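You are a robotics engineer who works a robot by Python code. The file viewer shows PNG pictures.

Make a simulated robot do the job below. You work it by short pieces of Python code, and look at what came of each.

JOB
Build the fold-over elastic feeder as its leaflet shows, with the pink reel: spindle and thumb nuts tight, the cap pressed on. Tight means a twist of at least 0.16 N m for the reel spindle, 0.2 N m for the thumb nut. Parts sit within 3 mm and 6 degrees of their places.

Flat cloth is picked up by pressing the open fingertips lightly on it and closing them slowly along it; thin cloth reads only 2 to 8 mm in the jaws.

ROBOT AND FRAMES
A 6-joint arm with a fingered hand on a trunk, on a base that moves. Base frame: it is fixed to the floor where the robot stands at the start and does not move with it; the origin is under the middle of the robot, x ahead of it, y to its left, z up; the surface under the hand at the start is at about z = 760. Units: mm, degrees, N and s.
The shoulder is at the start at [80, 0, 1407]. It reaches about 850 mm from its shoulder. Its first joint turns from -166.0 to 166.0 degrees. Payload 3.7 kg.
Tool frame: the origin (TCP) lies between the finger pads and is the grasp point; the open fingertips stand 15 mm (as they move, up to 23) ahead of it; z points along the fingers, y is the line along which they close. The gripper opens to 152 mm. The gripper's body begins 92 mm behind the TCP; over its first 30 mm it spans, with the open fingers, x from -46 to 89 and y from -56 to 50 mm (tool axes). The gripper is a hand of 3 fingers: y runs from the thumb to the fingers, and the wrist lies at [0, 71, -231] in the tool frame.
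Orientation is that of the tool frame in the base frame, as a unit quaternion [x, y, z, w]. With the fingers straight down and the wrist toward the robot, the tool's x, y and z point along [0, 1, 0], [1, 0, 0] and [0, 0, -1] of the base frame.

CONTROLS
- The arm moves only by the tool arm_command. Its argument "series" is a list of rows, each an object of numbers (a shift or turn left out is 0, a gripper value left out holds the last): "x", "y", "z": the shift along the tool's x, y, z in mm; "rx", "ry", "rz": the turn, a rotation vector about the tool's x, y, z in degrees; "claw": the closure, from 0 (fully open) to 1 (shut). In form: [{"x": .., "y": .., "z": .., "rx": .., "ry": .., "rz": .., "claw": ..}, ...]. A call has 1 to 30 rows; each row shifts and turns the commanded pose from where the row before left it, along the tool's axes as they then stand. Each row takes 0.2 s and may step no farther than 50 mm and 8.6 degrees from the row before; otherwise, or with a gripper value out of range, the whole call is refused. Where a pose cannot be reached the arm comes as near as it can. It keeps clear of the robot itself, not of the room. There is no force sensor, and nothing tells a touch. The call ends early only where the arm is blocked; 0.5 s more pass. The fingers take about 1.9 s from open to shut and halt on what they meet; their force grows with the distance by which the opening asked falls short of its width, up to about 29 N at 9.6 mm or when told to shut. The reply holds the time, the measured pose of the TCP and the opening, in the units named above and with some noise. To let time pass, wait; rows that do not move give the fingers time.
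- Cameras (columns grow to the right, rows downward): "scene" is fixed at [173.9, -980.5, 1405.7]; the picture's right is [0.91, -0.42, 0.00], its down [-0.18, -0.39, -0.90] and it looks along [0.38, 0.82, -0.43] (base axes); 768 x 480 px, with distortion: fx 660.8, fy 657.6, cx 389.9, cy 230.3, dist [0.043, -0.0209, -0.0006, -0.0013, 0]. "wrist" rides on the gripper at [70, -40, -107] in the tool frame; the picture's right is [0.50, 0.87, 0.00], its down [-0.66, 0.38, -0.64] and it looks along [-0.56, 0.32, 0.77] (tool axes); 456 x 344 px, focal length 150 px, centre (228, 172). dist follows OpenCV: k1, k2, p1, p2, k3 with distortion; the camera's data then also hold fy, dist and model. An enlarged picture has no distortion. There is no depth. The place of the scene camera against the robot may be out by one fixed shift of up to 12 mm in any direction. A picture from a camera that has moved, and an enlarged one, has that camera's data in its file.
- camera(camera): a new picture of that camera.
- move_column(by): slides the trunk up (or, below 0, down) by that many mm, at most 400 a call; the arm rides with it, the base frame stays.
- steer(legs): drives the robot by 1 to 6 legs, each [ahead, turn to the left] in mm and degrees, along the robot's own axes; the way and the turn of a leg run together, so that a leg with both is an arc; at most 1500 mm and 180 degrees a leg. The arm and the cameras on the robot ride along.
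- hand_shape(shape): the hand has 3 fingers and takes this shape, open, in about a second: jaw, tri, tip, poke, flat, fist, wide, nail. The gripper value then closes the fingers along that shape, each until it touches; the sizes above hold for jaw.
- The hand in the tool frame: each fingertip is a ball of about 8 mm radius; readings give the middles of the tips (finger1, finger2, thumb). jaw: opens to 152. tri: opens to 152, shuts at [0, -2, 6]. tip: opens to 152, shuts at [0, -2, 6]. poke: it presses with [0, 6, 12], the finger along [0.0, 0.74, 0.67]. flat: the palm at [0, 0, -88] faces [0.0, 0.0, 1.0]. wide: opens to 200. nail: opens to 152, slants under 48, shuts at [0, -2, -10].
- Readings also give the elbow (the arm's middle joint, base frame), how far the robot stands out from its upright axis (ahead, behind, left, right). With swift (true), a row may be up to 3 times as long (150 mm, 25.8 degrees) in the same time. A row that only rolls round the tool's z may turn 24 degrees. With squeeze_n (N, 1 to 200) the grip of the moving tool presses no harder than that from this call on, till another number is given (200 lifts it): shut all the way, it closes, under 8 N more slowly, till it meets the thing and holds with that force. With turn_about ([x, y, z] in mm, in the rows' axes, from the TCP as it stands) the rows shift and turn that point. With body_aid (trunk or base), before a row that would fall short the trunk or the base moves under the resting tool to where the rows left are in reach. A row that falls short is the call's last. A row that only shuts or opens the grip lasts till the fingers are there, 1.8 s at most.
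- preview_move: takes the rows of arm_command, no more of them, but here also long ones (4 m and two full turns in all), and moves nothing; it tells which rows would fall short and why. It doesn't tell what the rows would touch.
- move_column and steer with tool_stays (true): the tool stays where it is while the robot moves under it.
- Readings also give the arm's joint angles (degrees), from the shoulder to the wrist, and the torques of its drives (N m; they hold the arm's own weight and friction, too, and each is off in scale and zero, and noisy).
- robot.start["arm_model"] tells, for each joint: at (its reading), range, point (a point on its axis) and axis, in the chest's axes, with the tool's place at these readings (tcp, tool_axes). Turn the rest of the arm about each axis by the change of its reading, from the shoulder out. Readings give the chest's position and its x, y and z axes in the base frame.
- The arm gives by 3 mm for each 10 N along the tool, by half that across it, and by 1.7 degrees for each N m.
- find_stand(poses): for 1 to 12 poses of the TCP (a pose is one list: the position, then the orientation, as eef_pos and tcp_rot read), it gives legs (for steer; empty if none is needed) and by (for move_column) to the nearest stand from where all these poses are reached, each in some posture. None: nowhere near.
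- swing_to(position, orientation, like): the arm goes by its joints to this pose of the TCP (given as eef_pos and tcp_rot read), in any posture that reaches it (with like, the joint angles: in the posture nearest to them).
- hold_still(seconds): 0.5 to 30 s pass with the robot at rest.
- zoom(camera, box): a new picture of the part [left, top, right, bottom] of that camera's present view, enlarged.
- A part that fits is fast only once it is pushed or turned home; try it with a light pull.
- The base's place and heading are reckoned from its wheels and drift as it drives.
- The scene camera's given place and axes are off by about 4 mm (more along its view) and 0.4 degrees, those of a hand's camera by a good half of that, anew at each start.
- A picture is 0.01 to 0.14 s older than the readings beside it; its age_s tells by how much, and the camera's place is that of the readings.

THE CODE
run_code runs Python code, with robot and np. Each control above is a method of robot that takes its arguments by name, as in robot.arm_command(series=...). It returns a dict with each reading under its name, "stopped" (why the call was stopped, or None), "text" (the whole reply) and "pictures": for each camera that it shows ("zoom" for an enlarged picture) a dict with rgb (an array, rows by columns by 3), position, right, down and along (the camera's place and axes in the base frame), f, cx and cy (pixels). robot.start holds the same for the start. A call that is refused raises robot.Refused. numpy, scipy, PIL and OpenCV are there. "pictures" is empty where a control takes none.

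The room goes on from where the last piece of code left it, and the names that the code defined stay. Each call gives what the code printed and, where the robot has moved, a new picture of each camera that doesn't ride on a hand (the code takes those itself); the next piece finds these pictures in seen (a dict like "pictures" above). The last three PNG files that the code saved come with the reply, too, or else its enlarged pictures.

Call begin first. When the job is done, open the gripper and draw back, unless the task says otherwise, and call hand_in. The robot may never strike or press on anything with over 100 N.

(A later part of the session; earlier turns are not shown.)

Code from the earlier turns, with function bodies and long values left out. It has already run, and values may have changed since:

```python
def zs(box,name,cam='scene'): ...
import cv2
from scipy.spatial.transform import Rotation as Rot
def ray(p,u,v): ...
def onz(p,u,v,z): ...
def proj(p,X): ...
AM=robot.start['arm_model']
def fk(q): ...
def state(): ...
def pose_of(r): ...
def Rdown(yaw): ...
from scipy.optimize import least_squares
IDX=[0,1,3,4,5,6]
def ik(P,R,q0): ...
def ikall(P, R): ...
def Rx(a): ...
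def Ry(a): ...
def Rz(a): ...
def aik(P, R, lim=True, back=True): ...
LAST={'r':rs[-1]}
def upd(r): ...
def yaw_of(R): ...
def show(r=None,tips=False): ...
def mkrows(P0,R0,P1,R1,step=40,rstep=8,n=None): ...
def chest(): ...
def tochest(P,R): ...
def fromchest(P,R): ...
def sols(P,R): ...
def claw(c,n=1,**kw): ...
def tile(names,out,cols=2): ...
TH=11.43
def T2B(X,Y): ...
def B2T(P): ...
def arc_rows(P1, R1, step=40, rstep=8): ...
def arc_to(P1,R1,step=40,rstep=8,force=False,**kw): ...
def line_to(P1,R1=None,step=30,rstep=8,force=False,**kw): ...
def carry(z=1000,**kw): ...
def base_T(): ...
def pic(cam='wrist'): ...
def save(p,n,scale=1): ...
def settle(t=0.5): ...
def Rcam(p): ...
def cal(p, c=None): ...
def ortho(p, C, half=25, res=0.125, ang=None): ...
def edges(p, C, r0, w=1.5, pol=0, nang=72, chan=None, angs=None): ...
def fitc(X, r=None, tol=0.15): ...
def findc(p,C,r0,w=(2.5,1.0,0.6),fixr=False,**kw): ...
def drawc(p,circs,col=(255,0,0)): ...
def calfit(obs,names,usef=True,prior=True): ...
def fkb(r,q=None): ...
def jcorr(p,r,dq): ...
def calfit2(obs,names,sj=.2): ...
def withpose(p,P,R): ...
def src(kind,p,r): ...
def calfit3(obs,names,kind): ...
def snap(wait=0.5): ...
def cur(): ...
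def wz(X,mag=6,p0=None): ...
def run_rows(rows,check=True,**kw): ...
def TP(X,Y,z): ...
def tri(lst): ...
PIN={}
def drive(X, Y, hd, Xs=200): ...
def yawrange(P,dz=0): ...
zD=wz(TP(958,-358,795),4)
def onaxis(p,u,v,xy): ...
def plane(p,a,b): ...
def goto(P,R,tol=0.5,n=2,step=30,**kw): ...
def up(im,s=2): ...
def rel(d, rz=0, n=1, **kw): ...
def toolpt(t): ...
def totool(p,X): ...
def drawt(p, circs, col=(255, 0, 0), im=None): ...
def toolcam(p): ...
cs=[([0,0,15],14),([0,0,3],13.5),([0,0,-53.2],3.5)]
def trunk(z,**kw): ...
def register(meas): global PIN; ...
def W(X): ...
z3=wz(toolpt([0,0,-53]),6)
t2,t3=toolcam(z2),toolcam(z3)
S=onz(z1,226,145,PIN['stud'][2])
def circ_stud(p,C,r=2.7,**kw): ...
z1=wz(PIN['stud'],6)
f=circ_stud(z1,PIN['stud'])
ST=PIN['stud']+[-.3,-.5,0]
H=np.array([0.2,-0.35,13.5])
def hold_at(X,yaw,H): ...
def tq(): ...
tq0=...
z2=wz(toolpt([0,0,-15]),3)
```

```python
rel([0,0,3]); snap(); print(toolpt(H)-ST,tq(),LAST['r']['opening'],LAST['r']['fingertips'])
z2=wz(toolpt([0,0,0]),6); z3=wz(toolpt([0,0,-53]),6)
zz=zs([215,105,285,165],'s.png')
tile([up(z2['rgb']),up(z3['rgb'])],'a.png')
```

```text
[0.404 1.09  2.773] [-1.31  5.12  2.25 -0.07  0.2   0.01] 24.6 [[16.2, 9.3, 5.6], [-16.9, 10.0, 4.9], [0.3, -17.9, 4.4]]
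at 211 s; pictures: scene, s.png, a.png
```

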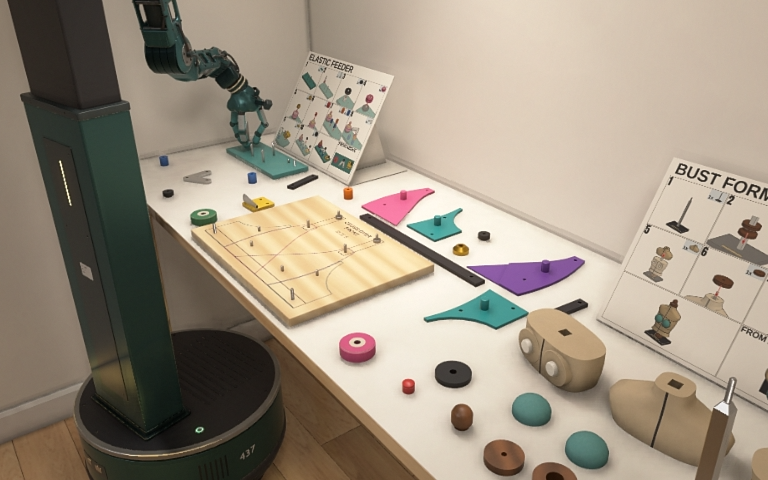

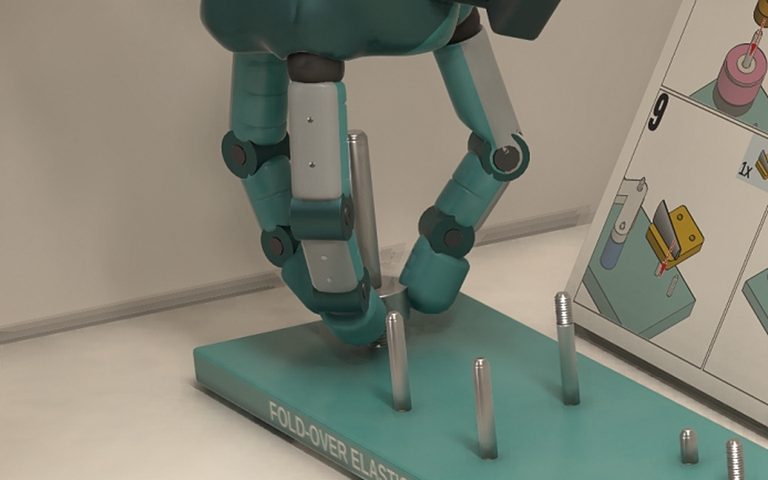

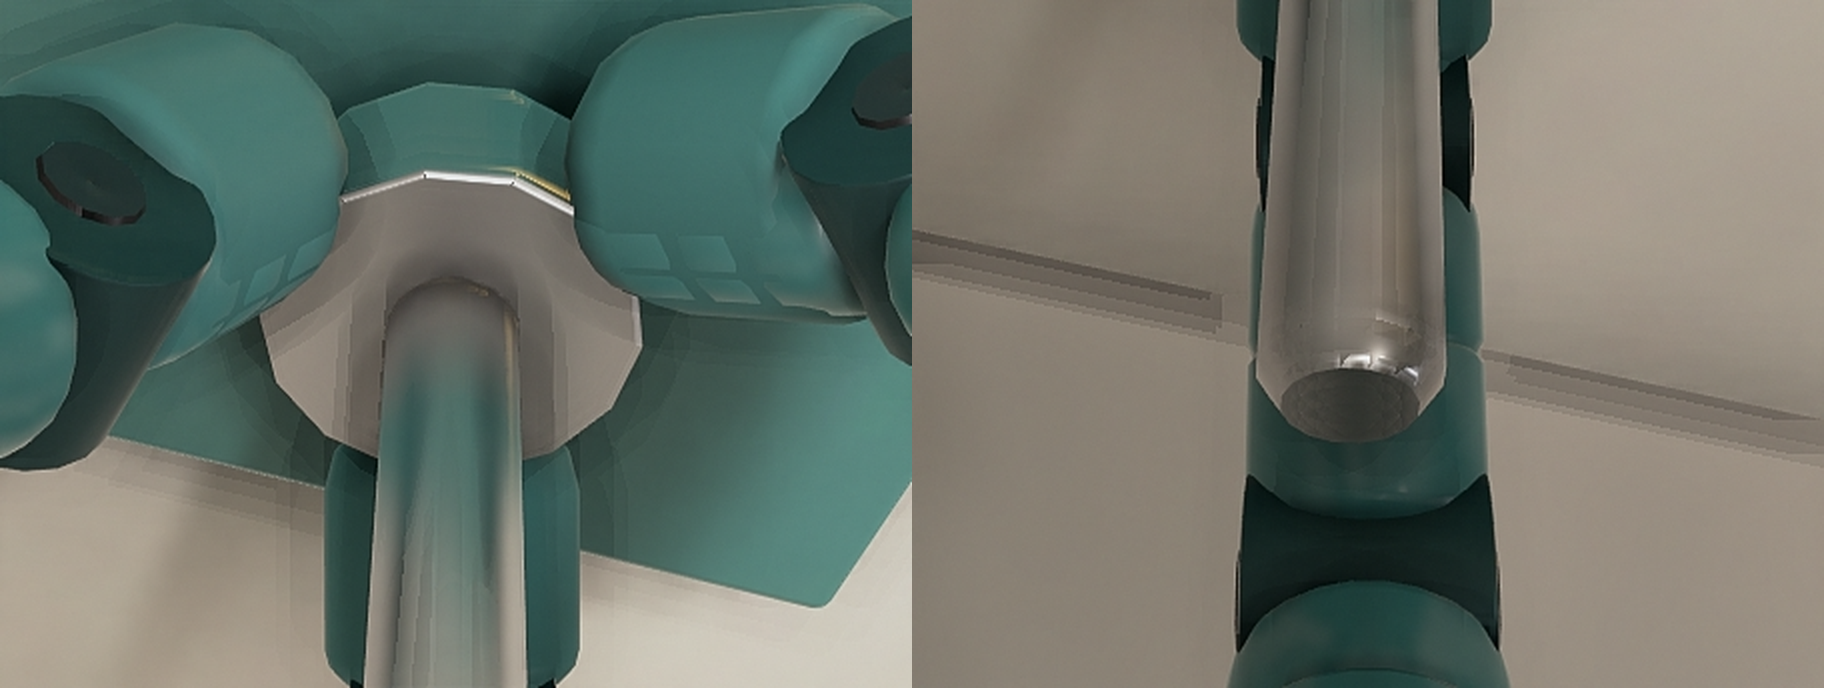

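```python
t2,t3=toolcam(z2),toolcam(z3)
V={0:(425,172),1:(516,178),3:(642,347),4:(613,406),5:(553,452),7:(327,436),8:(277,383),9:(260,318)}
VB={0:(428,83),1:(514,90)}
sil=[(t2,381,400),(t2,521,400),(t2,365,680),(t2,527,680),(t3,364,10),(t3,528,10),(t3,347,330),(t3,533,330)]
def res(x,sg):
    c=x[:3]; Rm=Rot.from_rotvec([x[3],x[4],0]).as_matrix(); R=x[6]; out=[]
    for D,h in ((V,.4),(VB,12)):
        for k,uv in D.items():
            a=x[5]+sg*np.radians(30*k); out+=list(proj(t2,c+Rm@[R*np.cos(a),R*np.sin(a),h])[0]-np.array(uv)/2)
    out+=list(proj(t3,c+Rm@[0,0,-57.3])[0]-np.array([438.5,404])/2)
    for p,u,v in sil:
        o,d=ray(p,u/2,v/2); n=np.cross(d,Rm[:,2]); n/=np.linalg.norm(n); out.append((abs((o-c)@n)-x[7])*8)
    return out
for sg in (1,-1):
    s=least_squares(res,[0,0,3,0,0,-.6,14,4.8],args=(sg,)); 
    if s.cost<60:
        x=s.x; Rm=Rot.from_rotvec([x[3],x[4],0]).as_matrix(); print(sg,s.cost,x[:3],np.degrees(x[3:6]),x[6:],np.round(s.fun,1))
        bot=x[:3]+Rm@[0,0,12]; print('bottom tool',bot,'world-ST',toolpt(bot)-ST,'axis world',cur()[1].apply(Rm[:,2]))
        XS=x.copy()
for uv in ((357,131),(380,290)):
    print(uv)
print(proj(zz,toolpt(XS[:3]+Rm@[0,0,-57.3])),proj(zz,toolpt(XS[:3])),proj(zz,PIN['pinA']),proj(zz,PIN['pinC']))
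```

```text
(357, 131)
(380, 290)
Traceback (most recent call last):
  File "code41", line 23, in <module>
    print(proj(zz,toolpt(XS[:3]+Rm@[0,0,-57.3])),proj(zz,toolpt(XS[:3])),proj(zz,PIN['pinA']),proj(zz,PIN['pinC']))
                         ^^
NameError: name 'XS' is not defined
at 211 s; pictures: none, as the robot has not moved
```

```python
best=None
for sg in (1,-1):
  for a0 in (-.6,-1.2,0,2.5):
    s=least_squares(res,[0,0,3,0,0,a0,14,4.8],args=(sg,))
    if best is None or s.cost<best[0].cost: best=(s,sg)
s,sg=best; x=s.x; Rm=Rot.from_rotvec([x[3],x[4],0]).as_matrix(); print(sg,s.cost,x[:3],np.degrees(x[3:6]),x[6:],np.round(s.fun,1))
for k,uv in V.items(): 
    d=onz(t2,uv[0]/2,uv[1]/2,x[2])-x[:3]; print(k,np.linalg.norm(d),np.degrees(np.arctan2(d[1],d[0])))
```

```text
1 550.5584093835315 [-1.864 -0.044  3.415] [  1.465   2.444 -31.472] [14.713  5.101] [  4.7  -3.1  11.1   4.1  -4.3 -12.8  -4.4  -6.2  -8.8  -3.8  13.4   6.2   2.3   8.9  -6.3   6.1   3.1  -3.1   8.9   3.4   2.1   0.3  -6.3   6.   -2.8   1.7
  -1.4   3.4   0.8  -1.4]
0 14.028145662866288 -34.26190169349144
1 14.525838912197914 -8.028860528399393
3 15.57977456127785 66.52688530844274
4 15.60239264120342 89.31268260092524
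5 15.381571669814832 113.91301712525107
7 13.995314801835843 -169.6817014371807
8 13.747780929123293 -142.3266991149673
9 13.6638807918689 -115.40285419756215
at 211 s; pictures: none, as the robot has not moved
```

```python
V={0:(425,172),1:(516,178),4:(642,347),5:(613,406),6:(553,452),9:(327,436),10:(277,383),11:(260,318)}
def res(x):
    c=x[:3]; Rm=Rot.from_rotvec([x[3],x[4],0]).as_matrix(); R=x[6]; out=[]
    for D,h in ((V,.4),(VB,x[8])):
        for k,uv in D.items():
            a=x[5]+np.radians(360/14*k); out+=list(proj(t2,c+Rm@[R*np.cos(a),R*np.sin(a),h])[0]-np.array(uv)/2)
    out+=list(proj(t3,c+Rm@[0,0,-57.3])[0]-np.array([438.5,404])/2)
    for p,u,v in sil:
        o,d=ray(p,u/2,v/2); n=np.cross(d,Rm[:,2]); n/=np.linalg.norm(n); out.append((abs((o-c)@n)-x[7])*8)
    out.append((x[8]-11.7)*2)
    return out
s=least_squares(res,[0,0,3,0,0,-.6,14,4.8,12]); x=s.x; Rm=Rot.from_rotvec([x[3],x[4],0]).as_matrix(); print(s.cost,x[:3],np.degrees(x[3:6]),x[6:],np.round(s.fun,1))
bot=x[:3]+Rm@[0,0,12]; print('bottom tool',bot,'world-ST',toolpt(bot)-ST,'axis world',cur()[1].apply(Rm[:,2]))
print(proj(zz,toolpt(x[:3]+Rm@[0,0,-57.3])),proj(zz,toolpt(x[:3])),proj(zz,PIN['pinA']),proj(zz,PIN['pinC']),proj(zz,PIN['pinA']-[0,0,36]))
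```

```text
3.5514058268756608 [-1.277  0.697  2.45 ] [ -0.315   1.658 -38.029] [14.582  5.04  12.262] [-0.4 -0.4 -0.1  0.3  0.7 -0.3 -0.2  0.8  0.1 -0.3 -0.2 -0.5  0.1 -0.1 -0.  -0.3 -0.   0.3 -0.2  0.3  0.1  0.1  0.3  0.1 -0.8 -0.3  1.2  0.7 -0.6 -0.6  1.1]
bottom tool [-0.93   0.763 14.445] world-ST [-0.768  2.163  1.834] axis world [-0.003 -0.023 -1.   ]
[[333.27  149.155]] [[348.553 301.305]] [[378.95 330.21]] [[548.312 310.656]] [[388.176 426.54 ]]
at 211 s; pictures: none, as the robot has not moved
```

```python
rel([0,0,33],n=4); snap(); show(tips=True)
z1=wz(PIN['stud'],6); f=circ_stud(z1,ST); print(f['C']-ST,f['r'],f['n'],totool(z1,f['C']))
z2=wz(toolpt([0,0,0]),6); z3=wz(toolpt([0,0,-53]),6)
def spmodel(p,x):
    im=np.ascontiguousarray(up(p['rgb'])); t=toolcam(p); c=x[:3]; Rm=Rot.from_rotvec([x[3],x[4],0]).as_matrix()
    pts=[c+Rm@[x[6]*np.cos(a),x[6]*np.sin(a),h] for a in x[5]+np.radians(360/14*np.arange(14)) for h in (.4,x[8])]+[c+Rm@[0,0,-57.3]]
    for u,v in proj(t,pts)*2: cv2.circle(im,(int(u),int(v)),2,(255,0,0),-1)
    return im
tile([spmodel(z2,x),spmodel(z3,x),up(drawc(z1,[(f['C'],f['r'])]))],'a.png')
```

```text
t 212.5 P [567.4 884.2 830.3] yaw -176.4 zax [-0.     0.006 -1.   ] open 24.9 q [-31.6, 3.9, 85.2, -34.7, -67.6, -117.1] base [259.5, 567.6, 27.4] chz 1438.6
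   tips [[16.2, 9.3, 5.6], [-16.9, 10.0, 4.9], [0.3, -17.9, 4.4]] tq [-1.3, 7.08, 0.78, 3.39, -0.46, 0.23, -0.08]
[0.01  0.389 0.   ] 3.009096238330486 51 [ 1.301 -0.23  45.898]
at 212 s; pictures: scene, a.png
```

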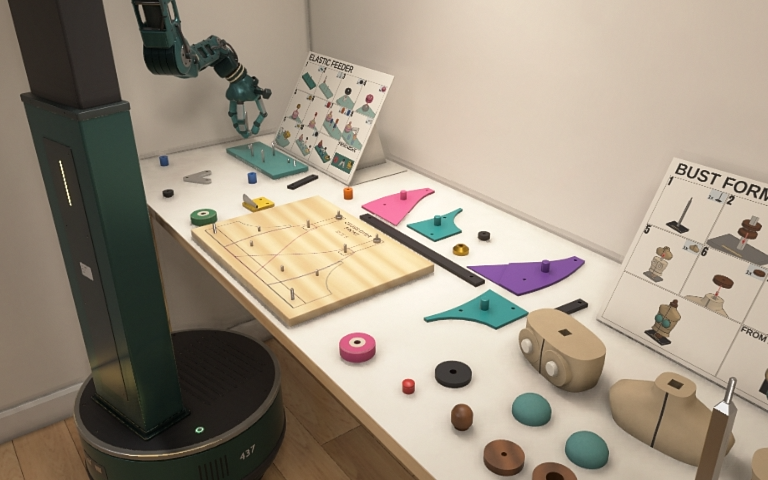

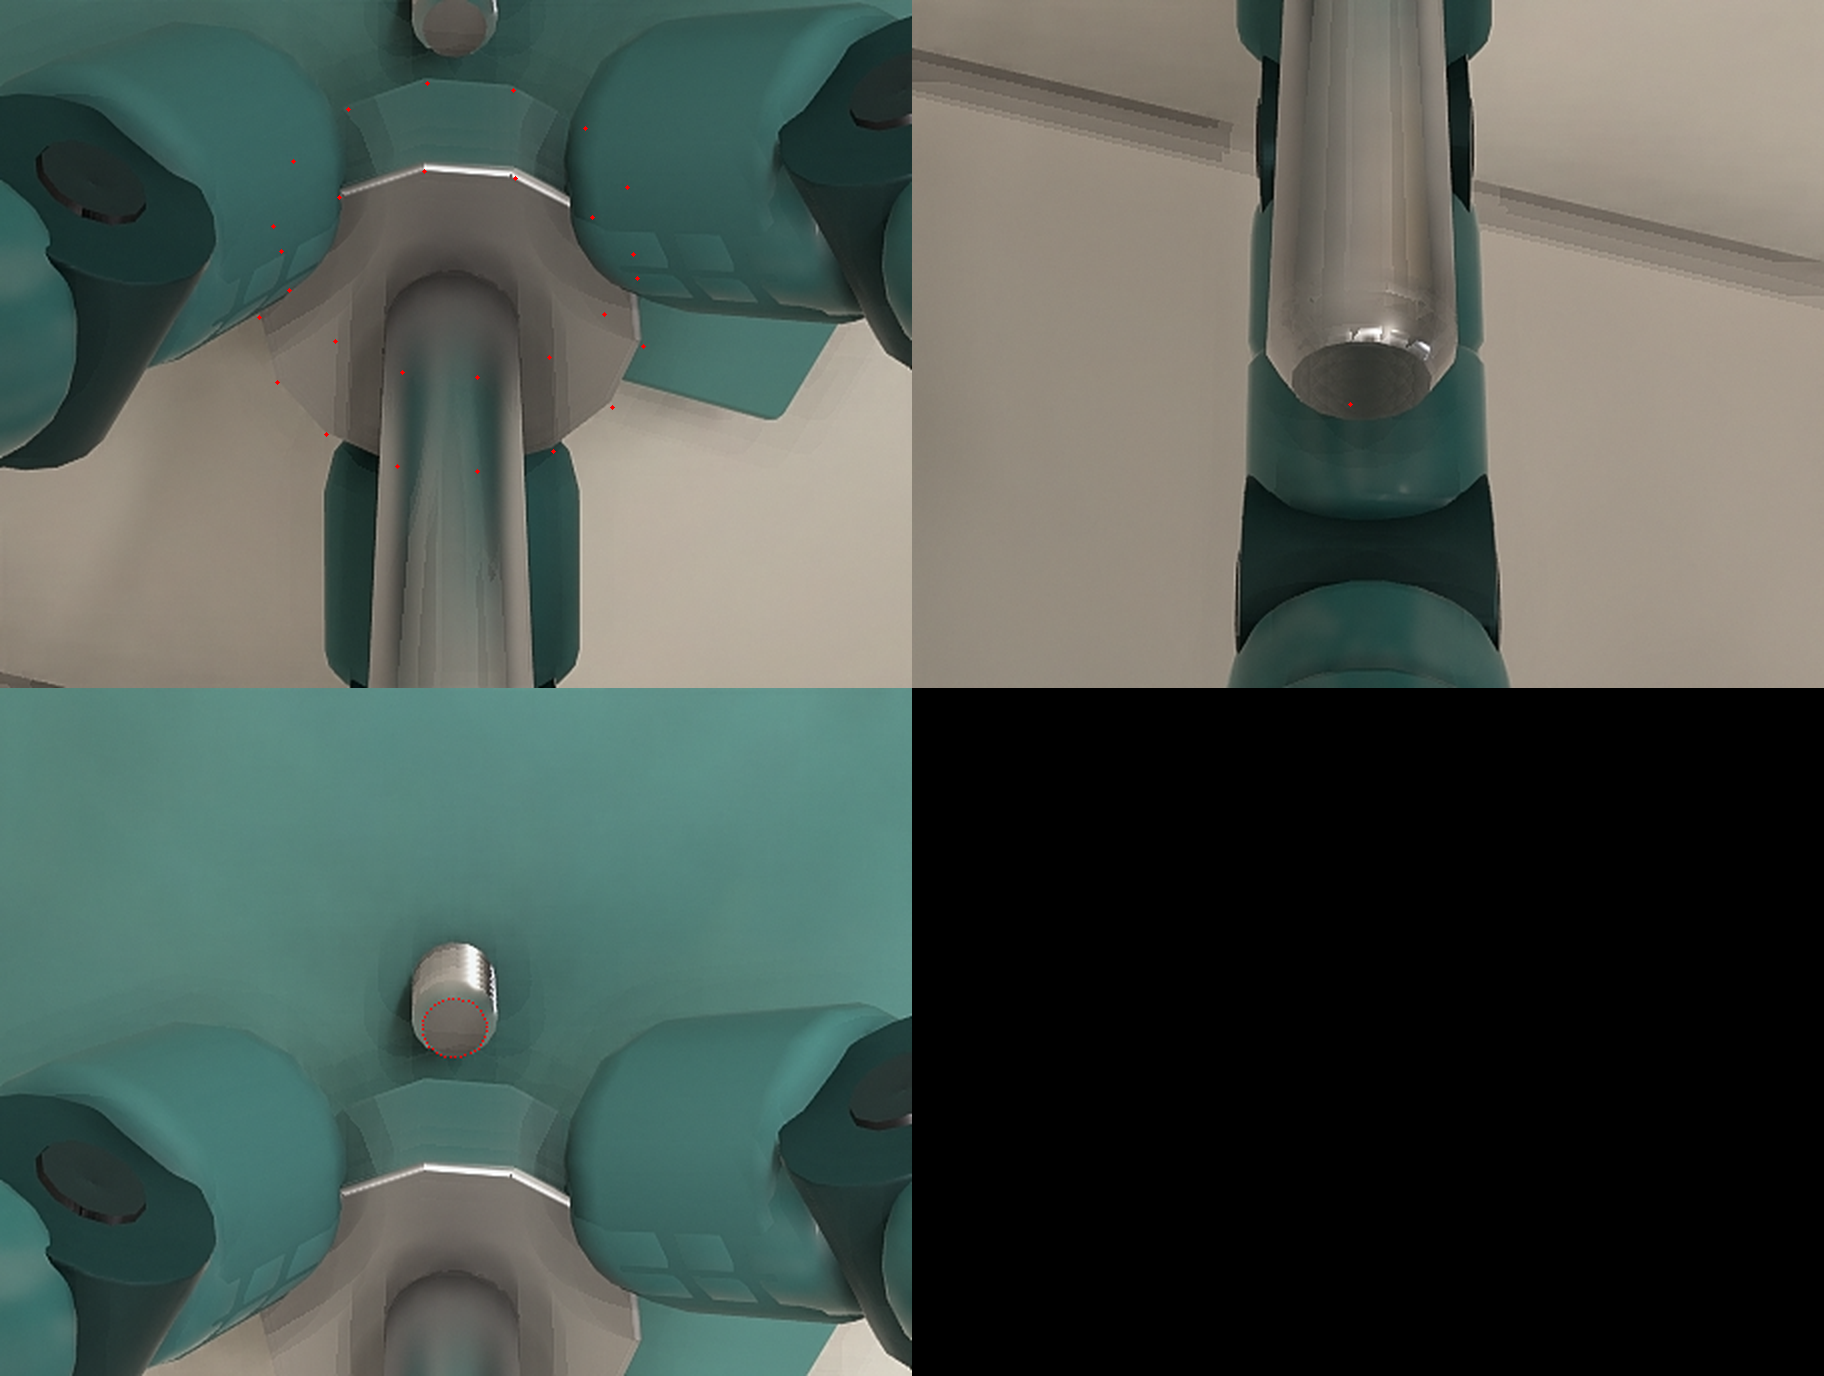

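```python
t2,t3=toolcam(z2),toolcam(z3)
V={0:(425,164),1:(513,171),4:(639,340),5:(610,400),9:(327,430),11:(260,312)}; VB={0:(428,78),1:(513,85)}
sil=[(t2,383,400),(t2,522,400),(t2,370,680),(t2,533,680),(t3,370,10),(t3,534,10),(t3,355,330),(t3,546,330)]
TIP=(449.5,380.5)
def res(x):
    c=x[:3]; Rm=Rot.from_rotvec([x[3],x[4],0]).as_matrix(); R=x[6]; out=[]
    for D,h in ((V,.4),(VB,x[8])):
        for k,uv in D.items():
            a=x[5]+np.radians(360/14*k); out+=list(proj(t2,c+Rm@[R*np.cos(a),R*np.sin(a),h])[0]-np.array(uv)/2)
    out+=list(proj(t3,c+Rm@[0,0,-57.3])[0]-np.array(TIP)/2)
    for p,u,v in sil:
        o,d=ray(p,u/2,v/2); n=np.cross(d,Rm[:,2]); n/=np.linalg.norm(n); out.append((abs((o-c)@n)-x[7])*8)
    out+=[(x[8]-11.7)*2,(x[6]-14.5)*10,(x[7]-5)*30]
    return out
s=least_squares(res,[0,0,3,0,0,-.6,14,4.8,12]); x=s.x; Rm=Rot.from_rotvec([x[3],x[4],0]).as_matrix(); print(s.cost,x[:3],np.degrees(x[3:6]),x[6:])
H=x[:3]+Rm@[0,0,12]; print('H',H)
ST=ST+[0,.2,0]
def hold_at(X,yaw,H,Rh=None):
    R=Rdown(TH+yaw)
    if Rh is not None: R=R*Rot.from_matrix(Rh).inv()
    return np.array(X)-R.apply(H),R
goto(*hold_at(ST+[0,0,4],172,H,Rm),step=10,n=3,tol=.4)
for i in range(8):
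    rel([0,0,-1]); snap(); B=toolpt(H)-ST
    print(i,B,tq(),LAST['r']['opening'])
    if i<1: tq0=tq()[2]
    elif tq()[2]<tq0-.6: break
z2=wz(toolpt([0,0,0]),6); z3=wz(toolpt([0,0,-53]),6)
tile([spmodel(z2,x),spmodel(z3,x)],'a.png')
```

```text
4.456257268757712 [-1.105  0.571  3.033] [ -0.304   0.416 -37.792] [14.473  5.009 12.348]
H [-1.018  0.634 15.032]
goto err [ 0.334 -1.073  0.897] 0.36 deg
0 [ 0.306 -0.815  4.453] [-1.29  6.77  3.44 -0.45  0.2  -0.06] 25.0
1 [ 0.054 -0.23   2.987] [-1.35  6.8   3.37 -0.46  0.2  -0.08] 24.7
2 [ 0.247 -0.494  2.218] [-1.38  6.8   3.41 -0.44  0.21 -0.09] 24.6
3 [ 0.378 -1.076  1.017] [-1.28  6.78  3.48 -0.44  0.18 -0.08] 24.6
4 [ 0.13  -0.729  0.726] [-1.29  6.59  3.53 -0.44  0.19 -0.09] 24.6
5 [-0.262 -1.001 -0.905] [-1.3   6.77  3.41 -0.45  0.18 -0.08] 24.7
6 [ 0.591 -1.043 -2.634] [-1.26  6.81  3.34 -0.48  0.19 -0.07] 25.1
7 [ 0.466 -0.268 -3.214] [-1.02  7.69  3.69 -0.7   0.27 -0.09] 24.7
at 226 s; pictures: scene, a.png
```

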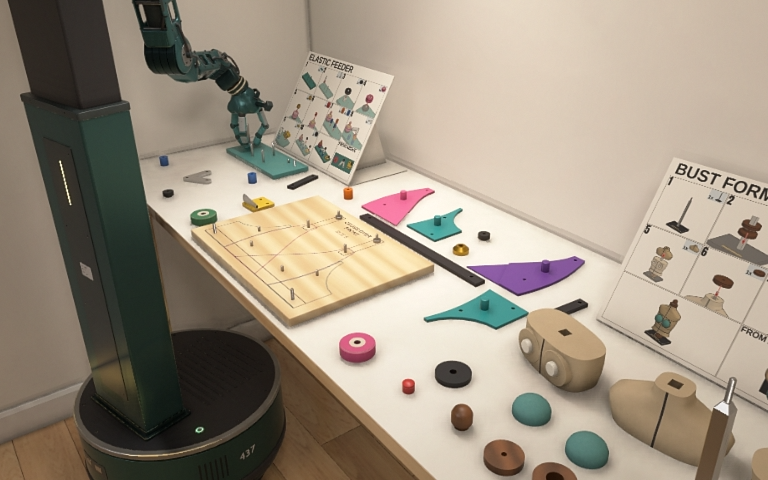

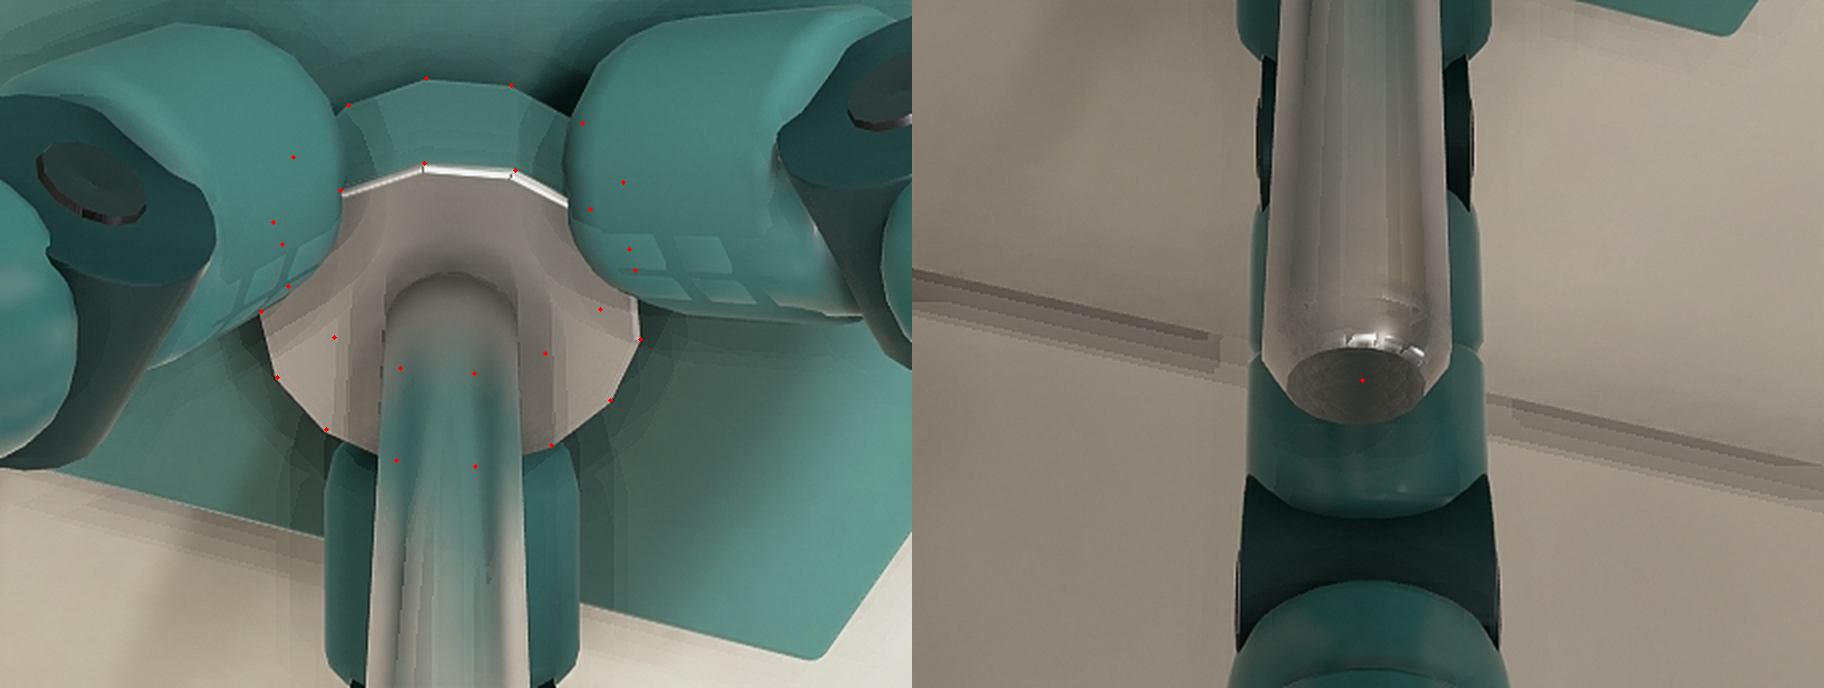

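```python
def twist(deg,dz=0,about=(0,0,0),step=10,**kw):
    # clockwise seen from above = positive about the tool's z (which points down); about the true vertical
    R=Rot.from_quat(LAST['r']['tcp_rot']); ax=R.inv().apply([0,0,-1.])
    n=max(1,int(np.ceil(abs(deg)/min(step,8)))); a=ax*deg/n; d=ax*dz/n
    rows=[dict(x=float(d[0]),y=float(d[1]),z=float(d[2]),rx=float(a[0]),ry=float(a[1]),rz=float(a[2]))]*n
    return run_rows(rows,check=False,turn_about=[float(v) for v in about],**kw)
def Jac(r):
    q=np.array(r['joint angles']); P,R,_=fk(q); A=np.array(r['chest axes']).T; J=[]
    for i in IDX:
        d=np.zeros(7);d[i]=.01; P2,R2,_=fk(q+d); J.append(np.r_[A@(P2-P)/1000,A@Rot.from_matrix(R2@R.T).as_rotvec()]/np.radians(.01))
    return np.array(J).T
def rep(tag=''):
    snap(); r=LAST['r']; print(tag,'yaw %.1f'%((yaw_of(cur()[1])-TH+180)%360-180),'B',toolpt(H)-ST,'tq',tq(),'op',r['opening'])
for i in range(2):
    rel([0,0,-1]); rep()
for i in range(3):
    twist(15,0,about=H); rep()
z2=wz(toolpt([0,0,0]),6); z3=wz(toolpt([0,0,-53]),6)
tile([spmodel(z2,x),spmodel(z3,x)],'a.png')
```

```text
yaw 172.2 B [ 0.687 -0.542 -4.005] tq [-0.89  7.32  3.6  -0.96  0.27 -0.14] op 24.7
 yaw 172.2 B [ 0.402 -0.366 -4.28 ] tq [-1.18  5.74  2.79 -0.52  0.19 -0.06] op 25.1
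 yaw 156.8 B [ 0.356 -0.931 -4.585] tq [-0.88  6.49  2.3  -0.72 -0.02 -0.1 ] op 25.0
 yaw 141.8 B [ 0.085 -0.951 -4.331] tq [-1.2   7.47  2.97 -0.52 -0.06 -0.07] op 24.7
 yaw 127.2 B [ 0.664 -0.693 -4.48 ] tq [-0.68  8.15  2.56 -0.96 -0.27 -0.04] op 24.9
at 233 s; pictures: scene, a.png
```

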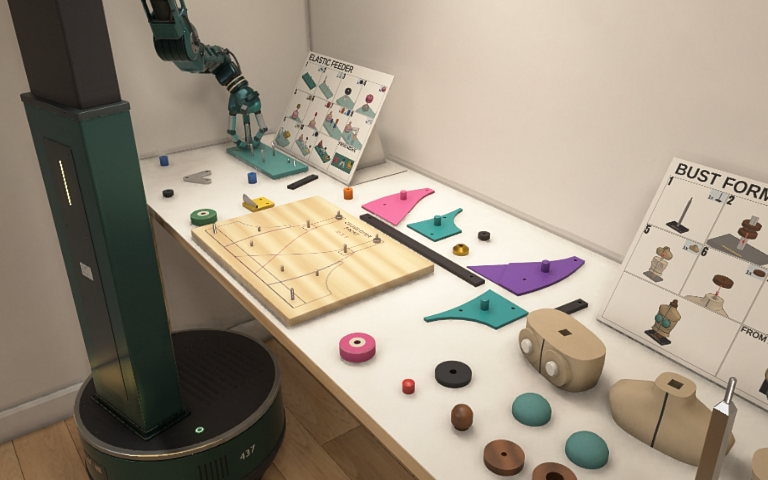

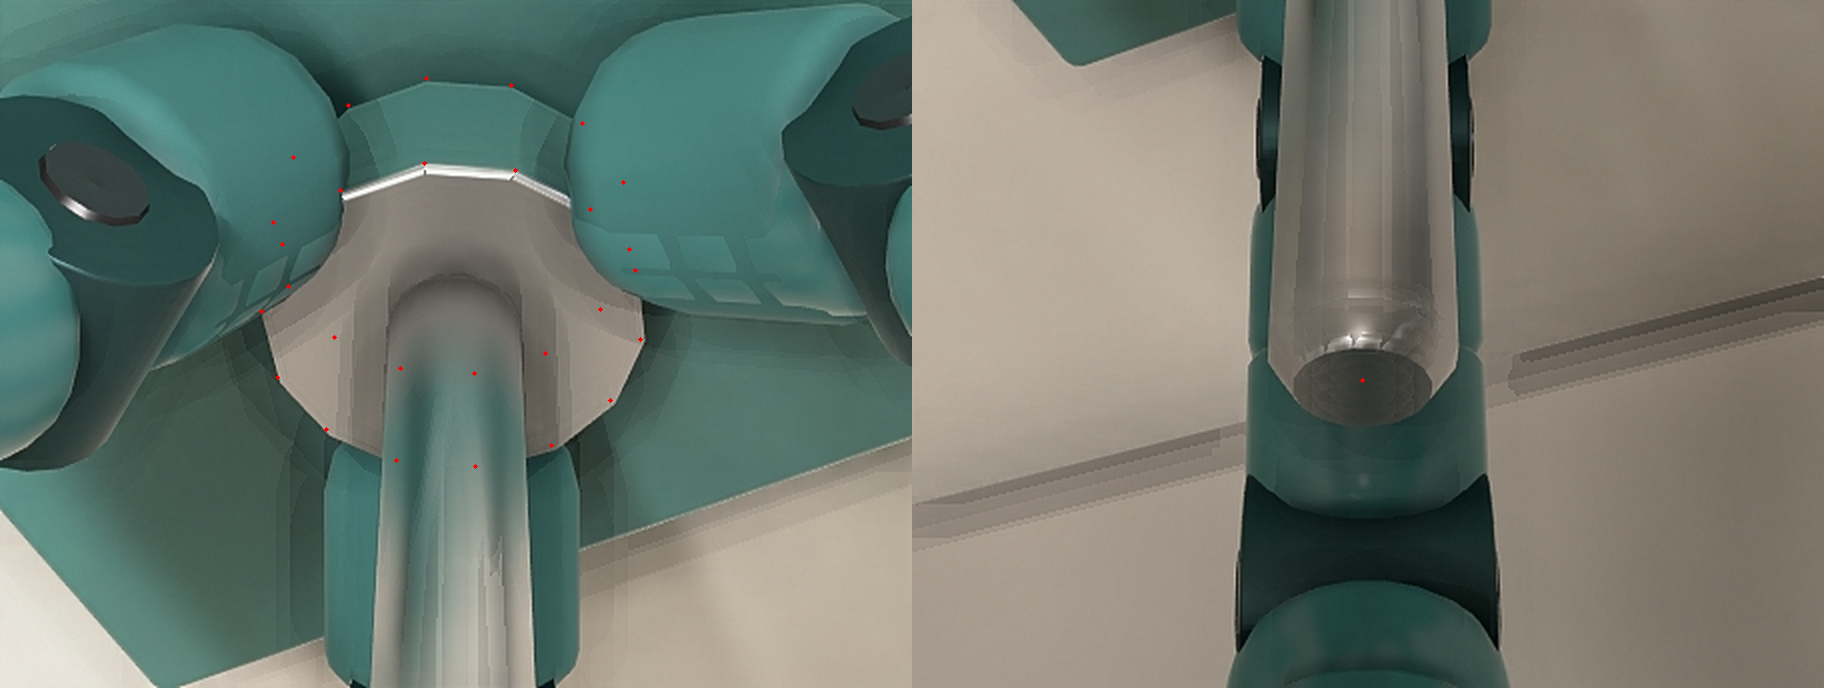

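```python
LOG=[]
def tipz(verbose=False):
    z3=wz(toolpt([-1,.5,-54]),6); t=toolcam(z3)
    f=findc(t,[-1.5,.3,-54.3],3.6,w=(1.5,.8,.5),fixr=True,pol=1)
    if f is None: return None
    u,v=proj(t,f['C'])[0]; Q,e=onaxis(z3,u,v,ST); return np.array([u,v,Q[2],e,f['n']])
for i in range(8):
    twist(30,0.3,about=H); rep(); print('    tip',tipz())
    if abs(tq()[5]+.08)>.3: break
z2=wz(toolpt([0,0,0]),6); z3=wz(toolpt([0,0,-53]),6)
tile([spmodel(z2,x),spmodel(z3,x)],'a.png')
```

```text
yaw 97.2 B [-0.149 -0.328 -4.231] tq [-1.23  9.59  2.49 -0.35 -0.28 -0.08] op 25.0
    tip [223.205 183.573 850.148   0.108  49.   ]
 yaw 67.1 B [-0.053 -0.494 -4.134] tq [-0.84 10.88  1.9  -0.52 -0.16  0.13] op 25.1
    tip [223.963 182.631 850.421   0.321  61.   ]
 yaw 37.0 B [ 0.898 -0.993 -4.367] tq [-1.34 10.69  1.89  0.11 -0.24 -0.09] op 25.0
    tip [226.28  184.093 851.008   0.748  63.   ]
 yaw 6.9 B [ 0.158 -0.582 -5.39 ] tq [-1.32  9.7   1.86  0.17  0.01 -0.12] op 25.1
    tip [225.833 185.265 849.815   0.131  50.   ]
 yaw -23.0 B [ 0.159 -0.749 -5.28 ] tq [-1.44  8.44  2.    0.36 -0.06 -0.13] op 25.0
    tip [222.245 187.41  850.368   0.227  57.   ]
 yaw -53.0 B [-0.341 -0.353 -5.141] tq [-1.38  6.88  1.88  0.34  0.   -0.09] op 24.8
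    tip [221.798 184.557 850.079   0.056  60.   ]
 yaw -83.3 B [ 0.272  0.09  -5.237] tq [-1.43  5.54  2.26  0.26  0.19 -0.13] op 24.9
    tip [222.67  183.77  849.618   0.325  46.   ]
 yaw -113.0 B [ 0.121  0.189 -5.333] tq [-1.41  4.44  2.31  0.29  0.34 -0.06] op 24.9
    tip [221.395 183.675 849.518   0.125  54.   ]
at 247 s; pictures: scene, a.png
```

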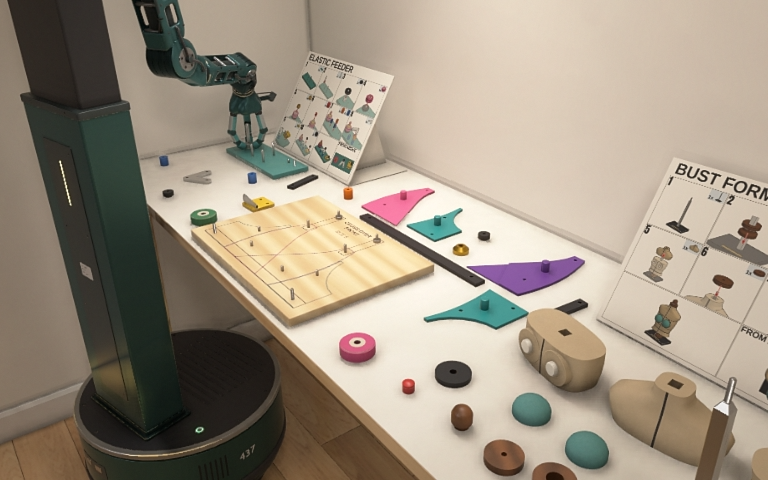

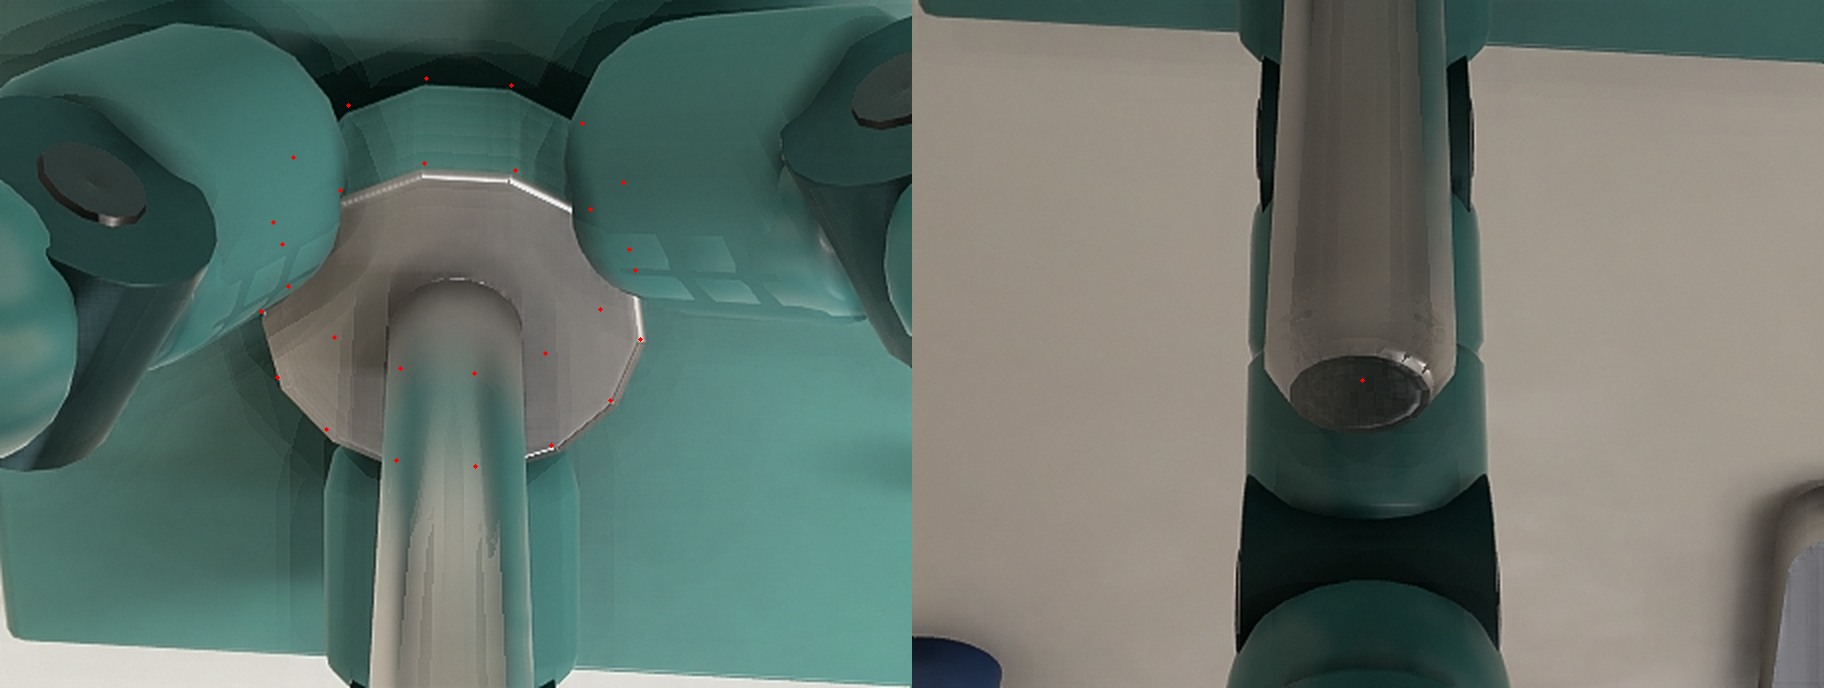

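```python
for i in range(5):
    rel([0,0,1]); rep(); print('    tip',tipz())
```

```text
yaw -113.0 B [ 0.243 -0.03  -5.502] tq [-1.08  5.02  2.3   0.04  0.35 -0.19] op 24.9
    tip [220.428 183.896 849.329   0.026  50.   ]
 yaw -113.1 B [ 0.284 -0.728 -5.555] tq [-1.01  5.21  2.72 -0.02  0.38 -0.19] op 24.8
    tip [220.263 182.677 849.203   0.682  52.   ]
 yaw -112.9 B [ 0.114 -0.841 -5.   ] tq [-0.72  6.13  3.19 -0.2   0.53 -0.31] op 24.8
    tip [222.341 179.887 849.677   0.796  47.   ]
 yaw -112.9 B [-0.103 -0.971 -4.722] tq [-0.55  6.7   3.61 -0.16  0.5  -0.32] op 24.8
    tip [221.182 178.625 849.917   0.756  48.   ]
 yaw -112.9 B [-0.196 -0.749 -4.55 ] tq [-0.54  7.17  4.11 -0.13  0.5  -0.3 ] op 24.7
    tip [221.189 176.484 849.838   0.438  56.   ]
at 253 s; pictures: scene, 520_zoom.png, 524_zoom.png, 528_zoom.png
```

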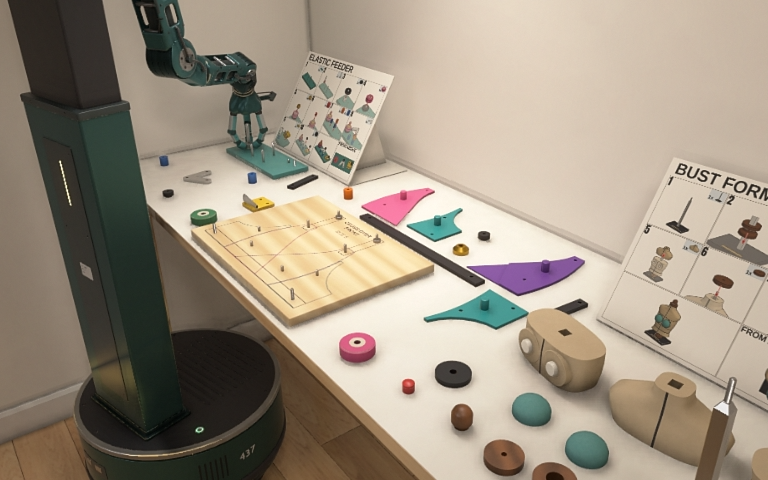

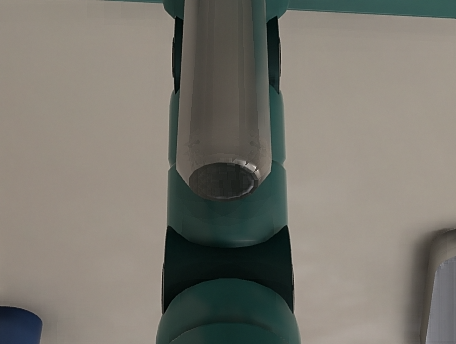

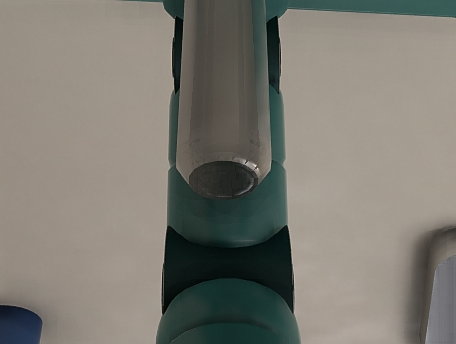

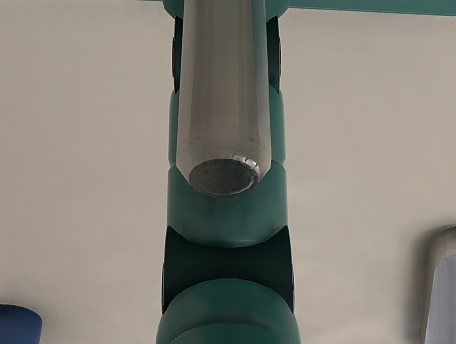

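```python
def myyaw(): return (yaw_of(cur()[1])-TH+180)%360-180
def quiet_tq(n=3):
    return np.mean([np.array(settle(.5)['joint torques'])[IDX] for _ in range(n)],0)
FREE=[]
def logfree():
    r=LAST['r']; FREE.append((np.array(r['joint angles']),np.array(r['joint torques'])[IDX]))
def back_stroke(to,c=.7,log=True):
    claw(c); snap()
    while myyaw()<to-1:
        twist(-min(30,to-myyaw()),0); snap()
        if log: logfree()
rel([0,0,-2]); back_stroke(170)
print(myyaw(),tipz())
p=wz(toolpt([0,0,-15]),3); save(up(p['rgb']),'a.png')
for q,t in FREE: print(q[IDX],t)
```

```text
170.10169884521468 [235.318 177.065 849.114   0.086  53.   ]
[-11.3   7.7  72.7  40.9 -69.3  99.1] [-1.29  7.44  3.12  0.53  0.11 -0.03]
[-10.6  15.2  61.9  40.3 -86.9  73.7] [-1.29  9.13  2.77  0.58 -0.08 -0.03]
[-12.7  23.5  48.9  31.9 -99.1  49.3] [-1.27  9.92  2.63  0.48 -0.32 -0.06]
[ -17.    31.7   33.8   17.2 -103.3   24.4] [-1.23 11.57  2.19  0.3  -0.46 -0.01]
[ -22.    36.1   24.9    0.7 -102.2    1. ] [-1.22 12.02  1.95  0.1  -0.5  -0.04]
[ -27.    31.9   33.4  -15.9 -103.4  -22.1] [-1.3  11.76  2.17 -0.13 -0.48 -0.04]
[-31.6  24.4  47.1 -31.  -99.7 -46.8] [-1.32 10.53  2.48 -0.34 -0.38 -0.03]
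[-33.9  15.7  61.3 -40.2 -88.1 -71.6] [-1.21  9.12  2.7  -0.49 -0.19 -0.04]
[-33.5   8.1  72.1 -41.7 -70.7 -96.3] [-1.33  7.16  3.03 -0.49 -0.01 -0.04]
[ -32.2    5.2   75.8  -39.   -62.2 -108.9] [-1.29  6.18  3.15 -0.44  0.11 -0.04]
at 272 s; pictures: scene, a.png
```

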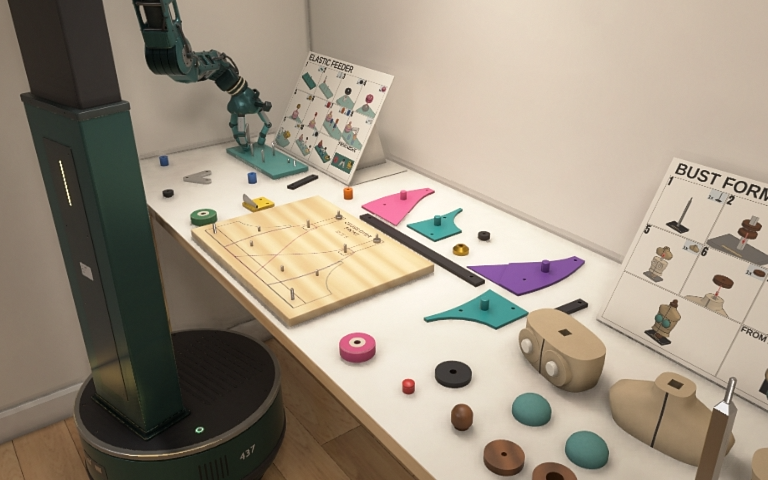

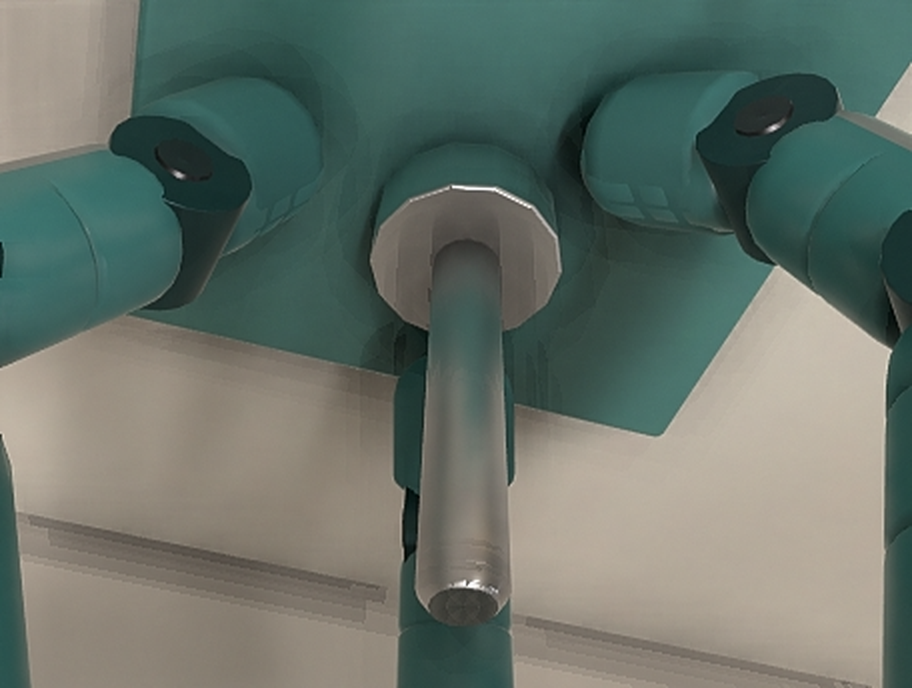

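```python
def gfeat(q):
    # gravity regressor: first moments of the links
    def frames(q):
        R=np.eye(3); t=np.zeros(3); out=[]
        for i in range(7):
            a=np.array(AM['axis'][i]); P=np.array(AM['point'][i])
            if np.linalg.norm(a)>.5:
                ax=R@(a/np.linalg.norm(a)); pt=R@P+t
                Ri=Rot.from_rotvec(a/np.linalg.norm(a)*np.radians(q[i]-AM['at'][i])).as_matrix()
                t=t+R@(P-Ri@P); R=R@Ri; out.append((ax,pt,R.copy()))
        return out
    fr=frames(q); Y=np.zeros((6,18))
    for j in range(6):
        for i in range(j+1):
            for k in range(3): Y[i,3*j+k]=fr[i][0]@np.cross(fr[j][2][:,k],[0,0,1.])
    return Y
GM={}
def fitgrav():
    Ys=np.array([gfeat(q) for q,t in FREE]); T=np.array([t for q,t in FREE])
    for i in range(6):
        A=np.c_[Ys[:,i,:],np.ones(len(T))]; lam=np.r_[np.ones(18)*1e-4,1e-6]
        GM[i]=np.linalg.solve(A.T@A+np.diag(lam),A.T@T[:,i])
    print('grav res',np.array([t-grav(q) for q,t in FREE]).std(0))
def grav(q):
    Y=gfeat(np.array(q)); return np.array([np.r_[Y[i],1]@GM[i] for i in range(6)])
def wrench(t=None,base=None,at=(0,0,10)):
    r=LAST['r']; t=tq() if t is None else t; d=t-(grav(r['joint angles']) if base is None else base)
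    w=np.linalg.solve(Jac(r).T,d); off=Rot.from_quat(r['tcp_rot']).apply(at)/1000
    return np.r_[w[:3],w[3:]-np.cross(off,w[:3])]
fitgrav()
GC=np.array([-.6,.35,0])
def stroke(zb,end=-115,step=30,pitch=1.25,sq=20,lim=.3,hb=14.5,axis=None):
    ax=ST if axis is None else axis
    goto(*hold_at(np.r_[ax[:2],zb],170,GC+[0,0,hb]),step=10,n=2)
    claw(1,squeeze_n=sq); snap(); print('grip',LAST['r']['opening'],wrench())
    while myyaw()>end+1:
        a=min(step,myyaw()-end); twist(a,pitch*a/360,about=GC+[0,0,10]); snap(); w=wrench()
        print('  yaw %.0f z %.1f op %.1f'%(myyaw(),cur()[0][2],LAST['r']['opening']),w)
        if -w[5]>lim: print('TIGHT?'); return True
    return False
t=stroke(779.8)
if not t: back_stroke(170); fitgrav()
print(tipz())
p=wz(toolpt([0,0,-15]),3); save(up(p['rgb']),'a.png')
```

```text
grav res [0.04  0.128 0.023 0.004 0.013 0.012]
goto err [ 1.445 -0.38   0.228] 0.21 deg
grip 23.4 [ 0.344  3.771  0.979 -0.375  0.333 -0.072]
  yaw 140 z 793.2 op 23.5 [ 2.733  6.715 -0.697 -0.914  0.297 -0.326]
TIGHT?
[240.311 188.954 848.714   0.047  40.   ]
at 279 s; pictures: scene, a.png
```

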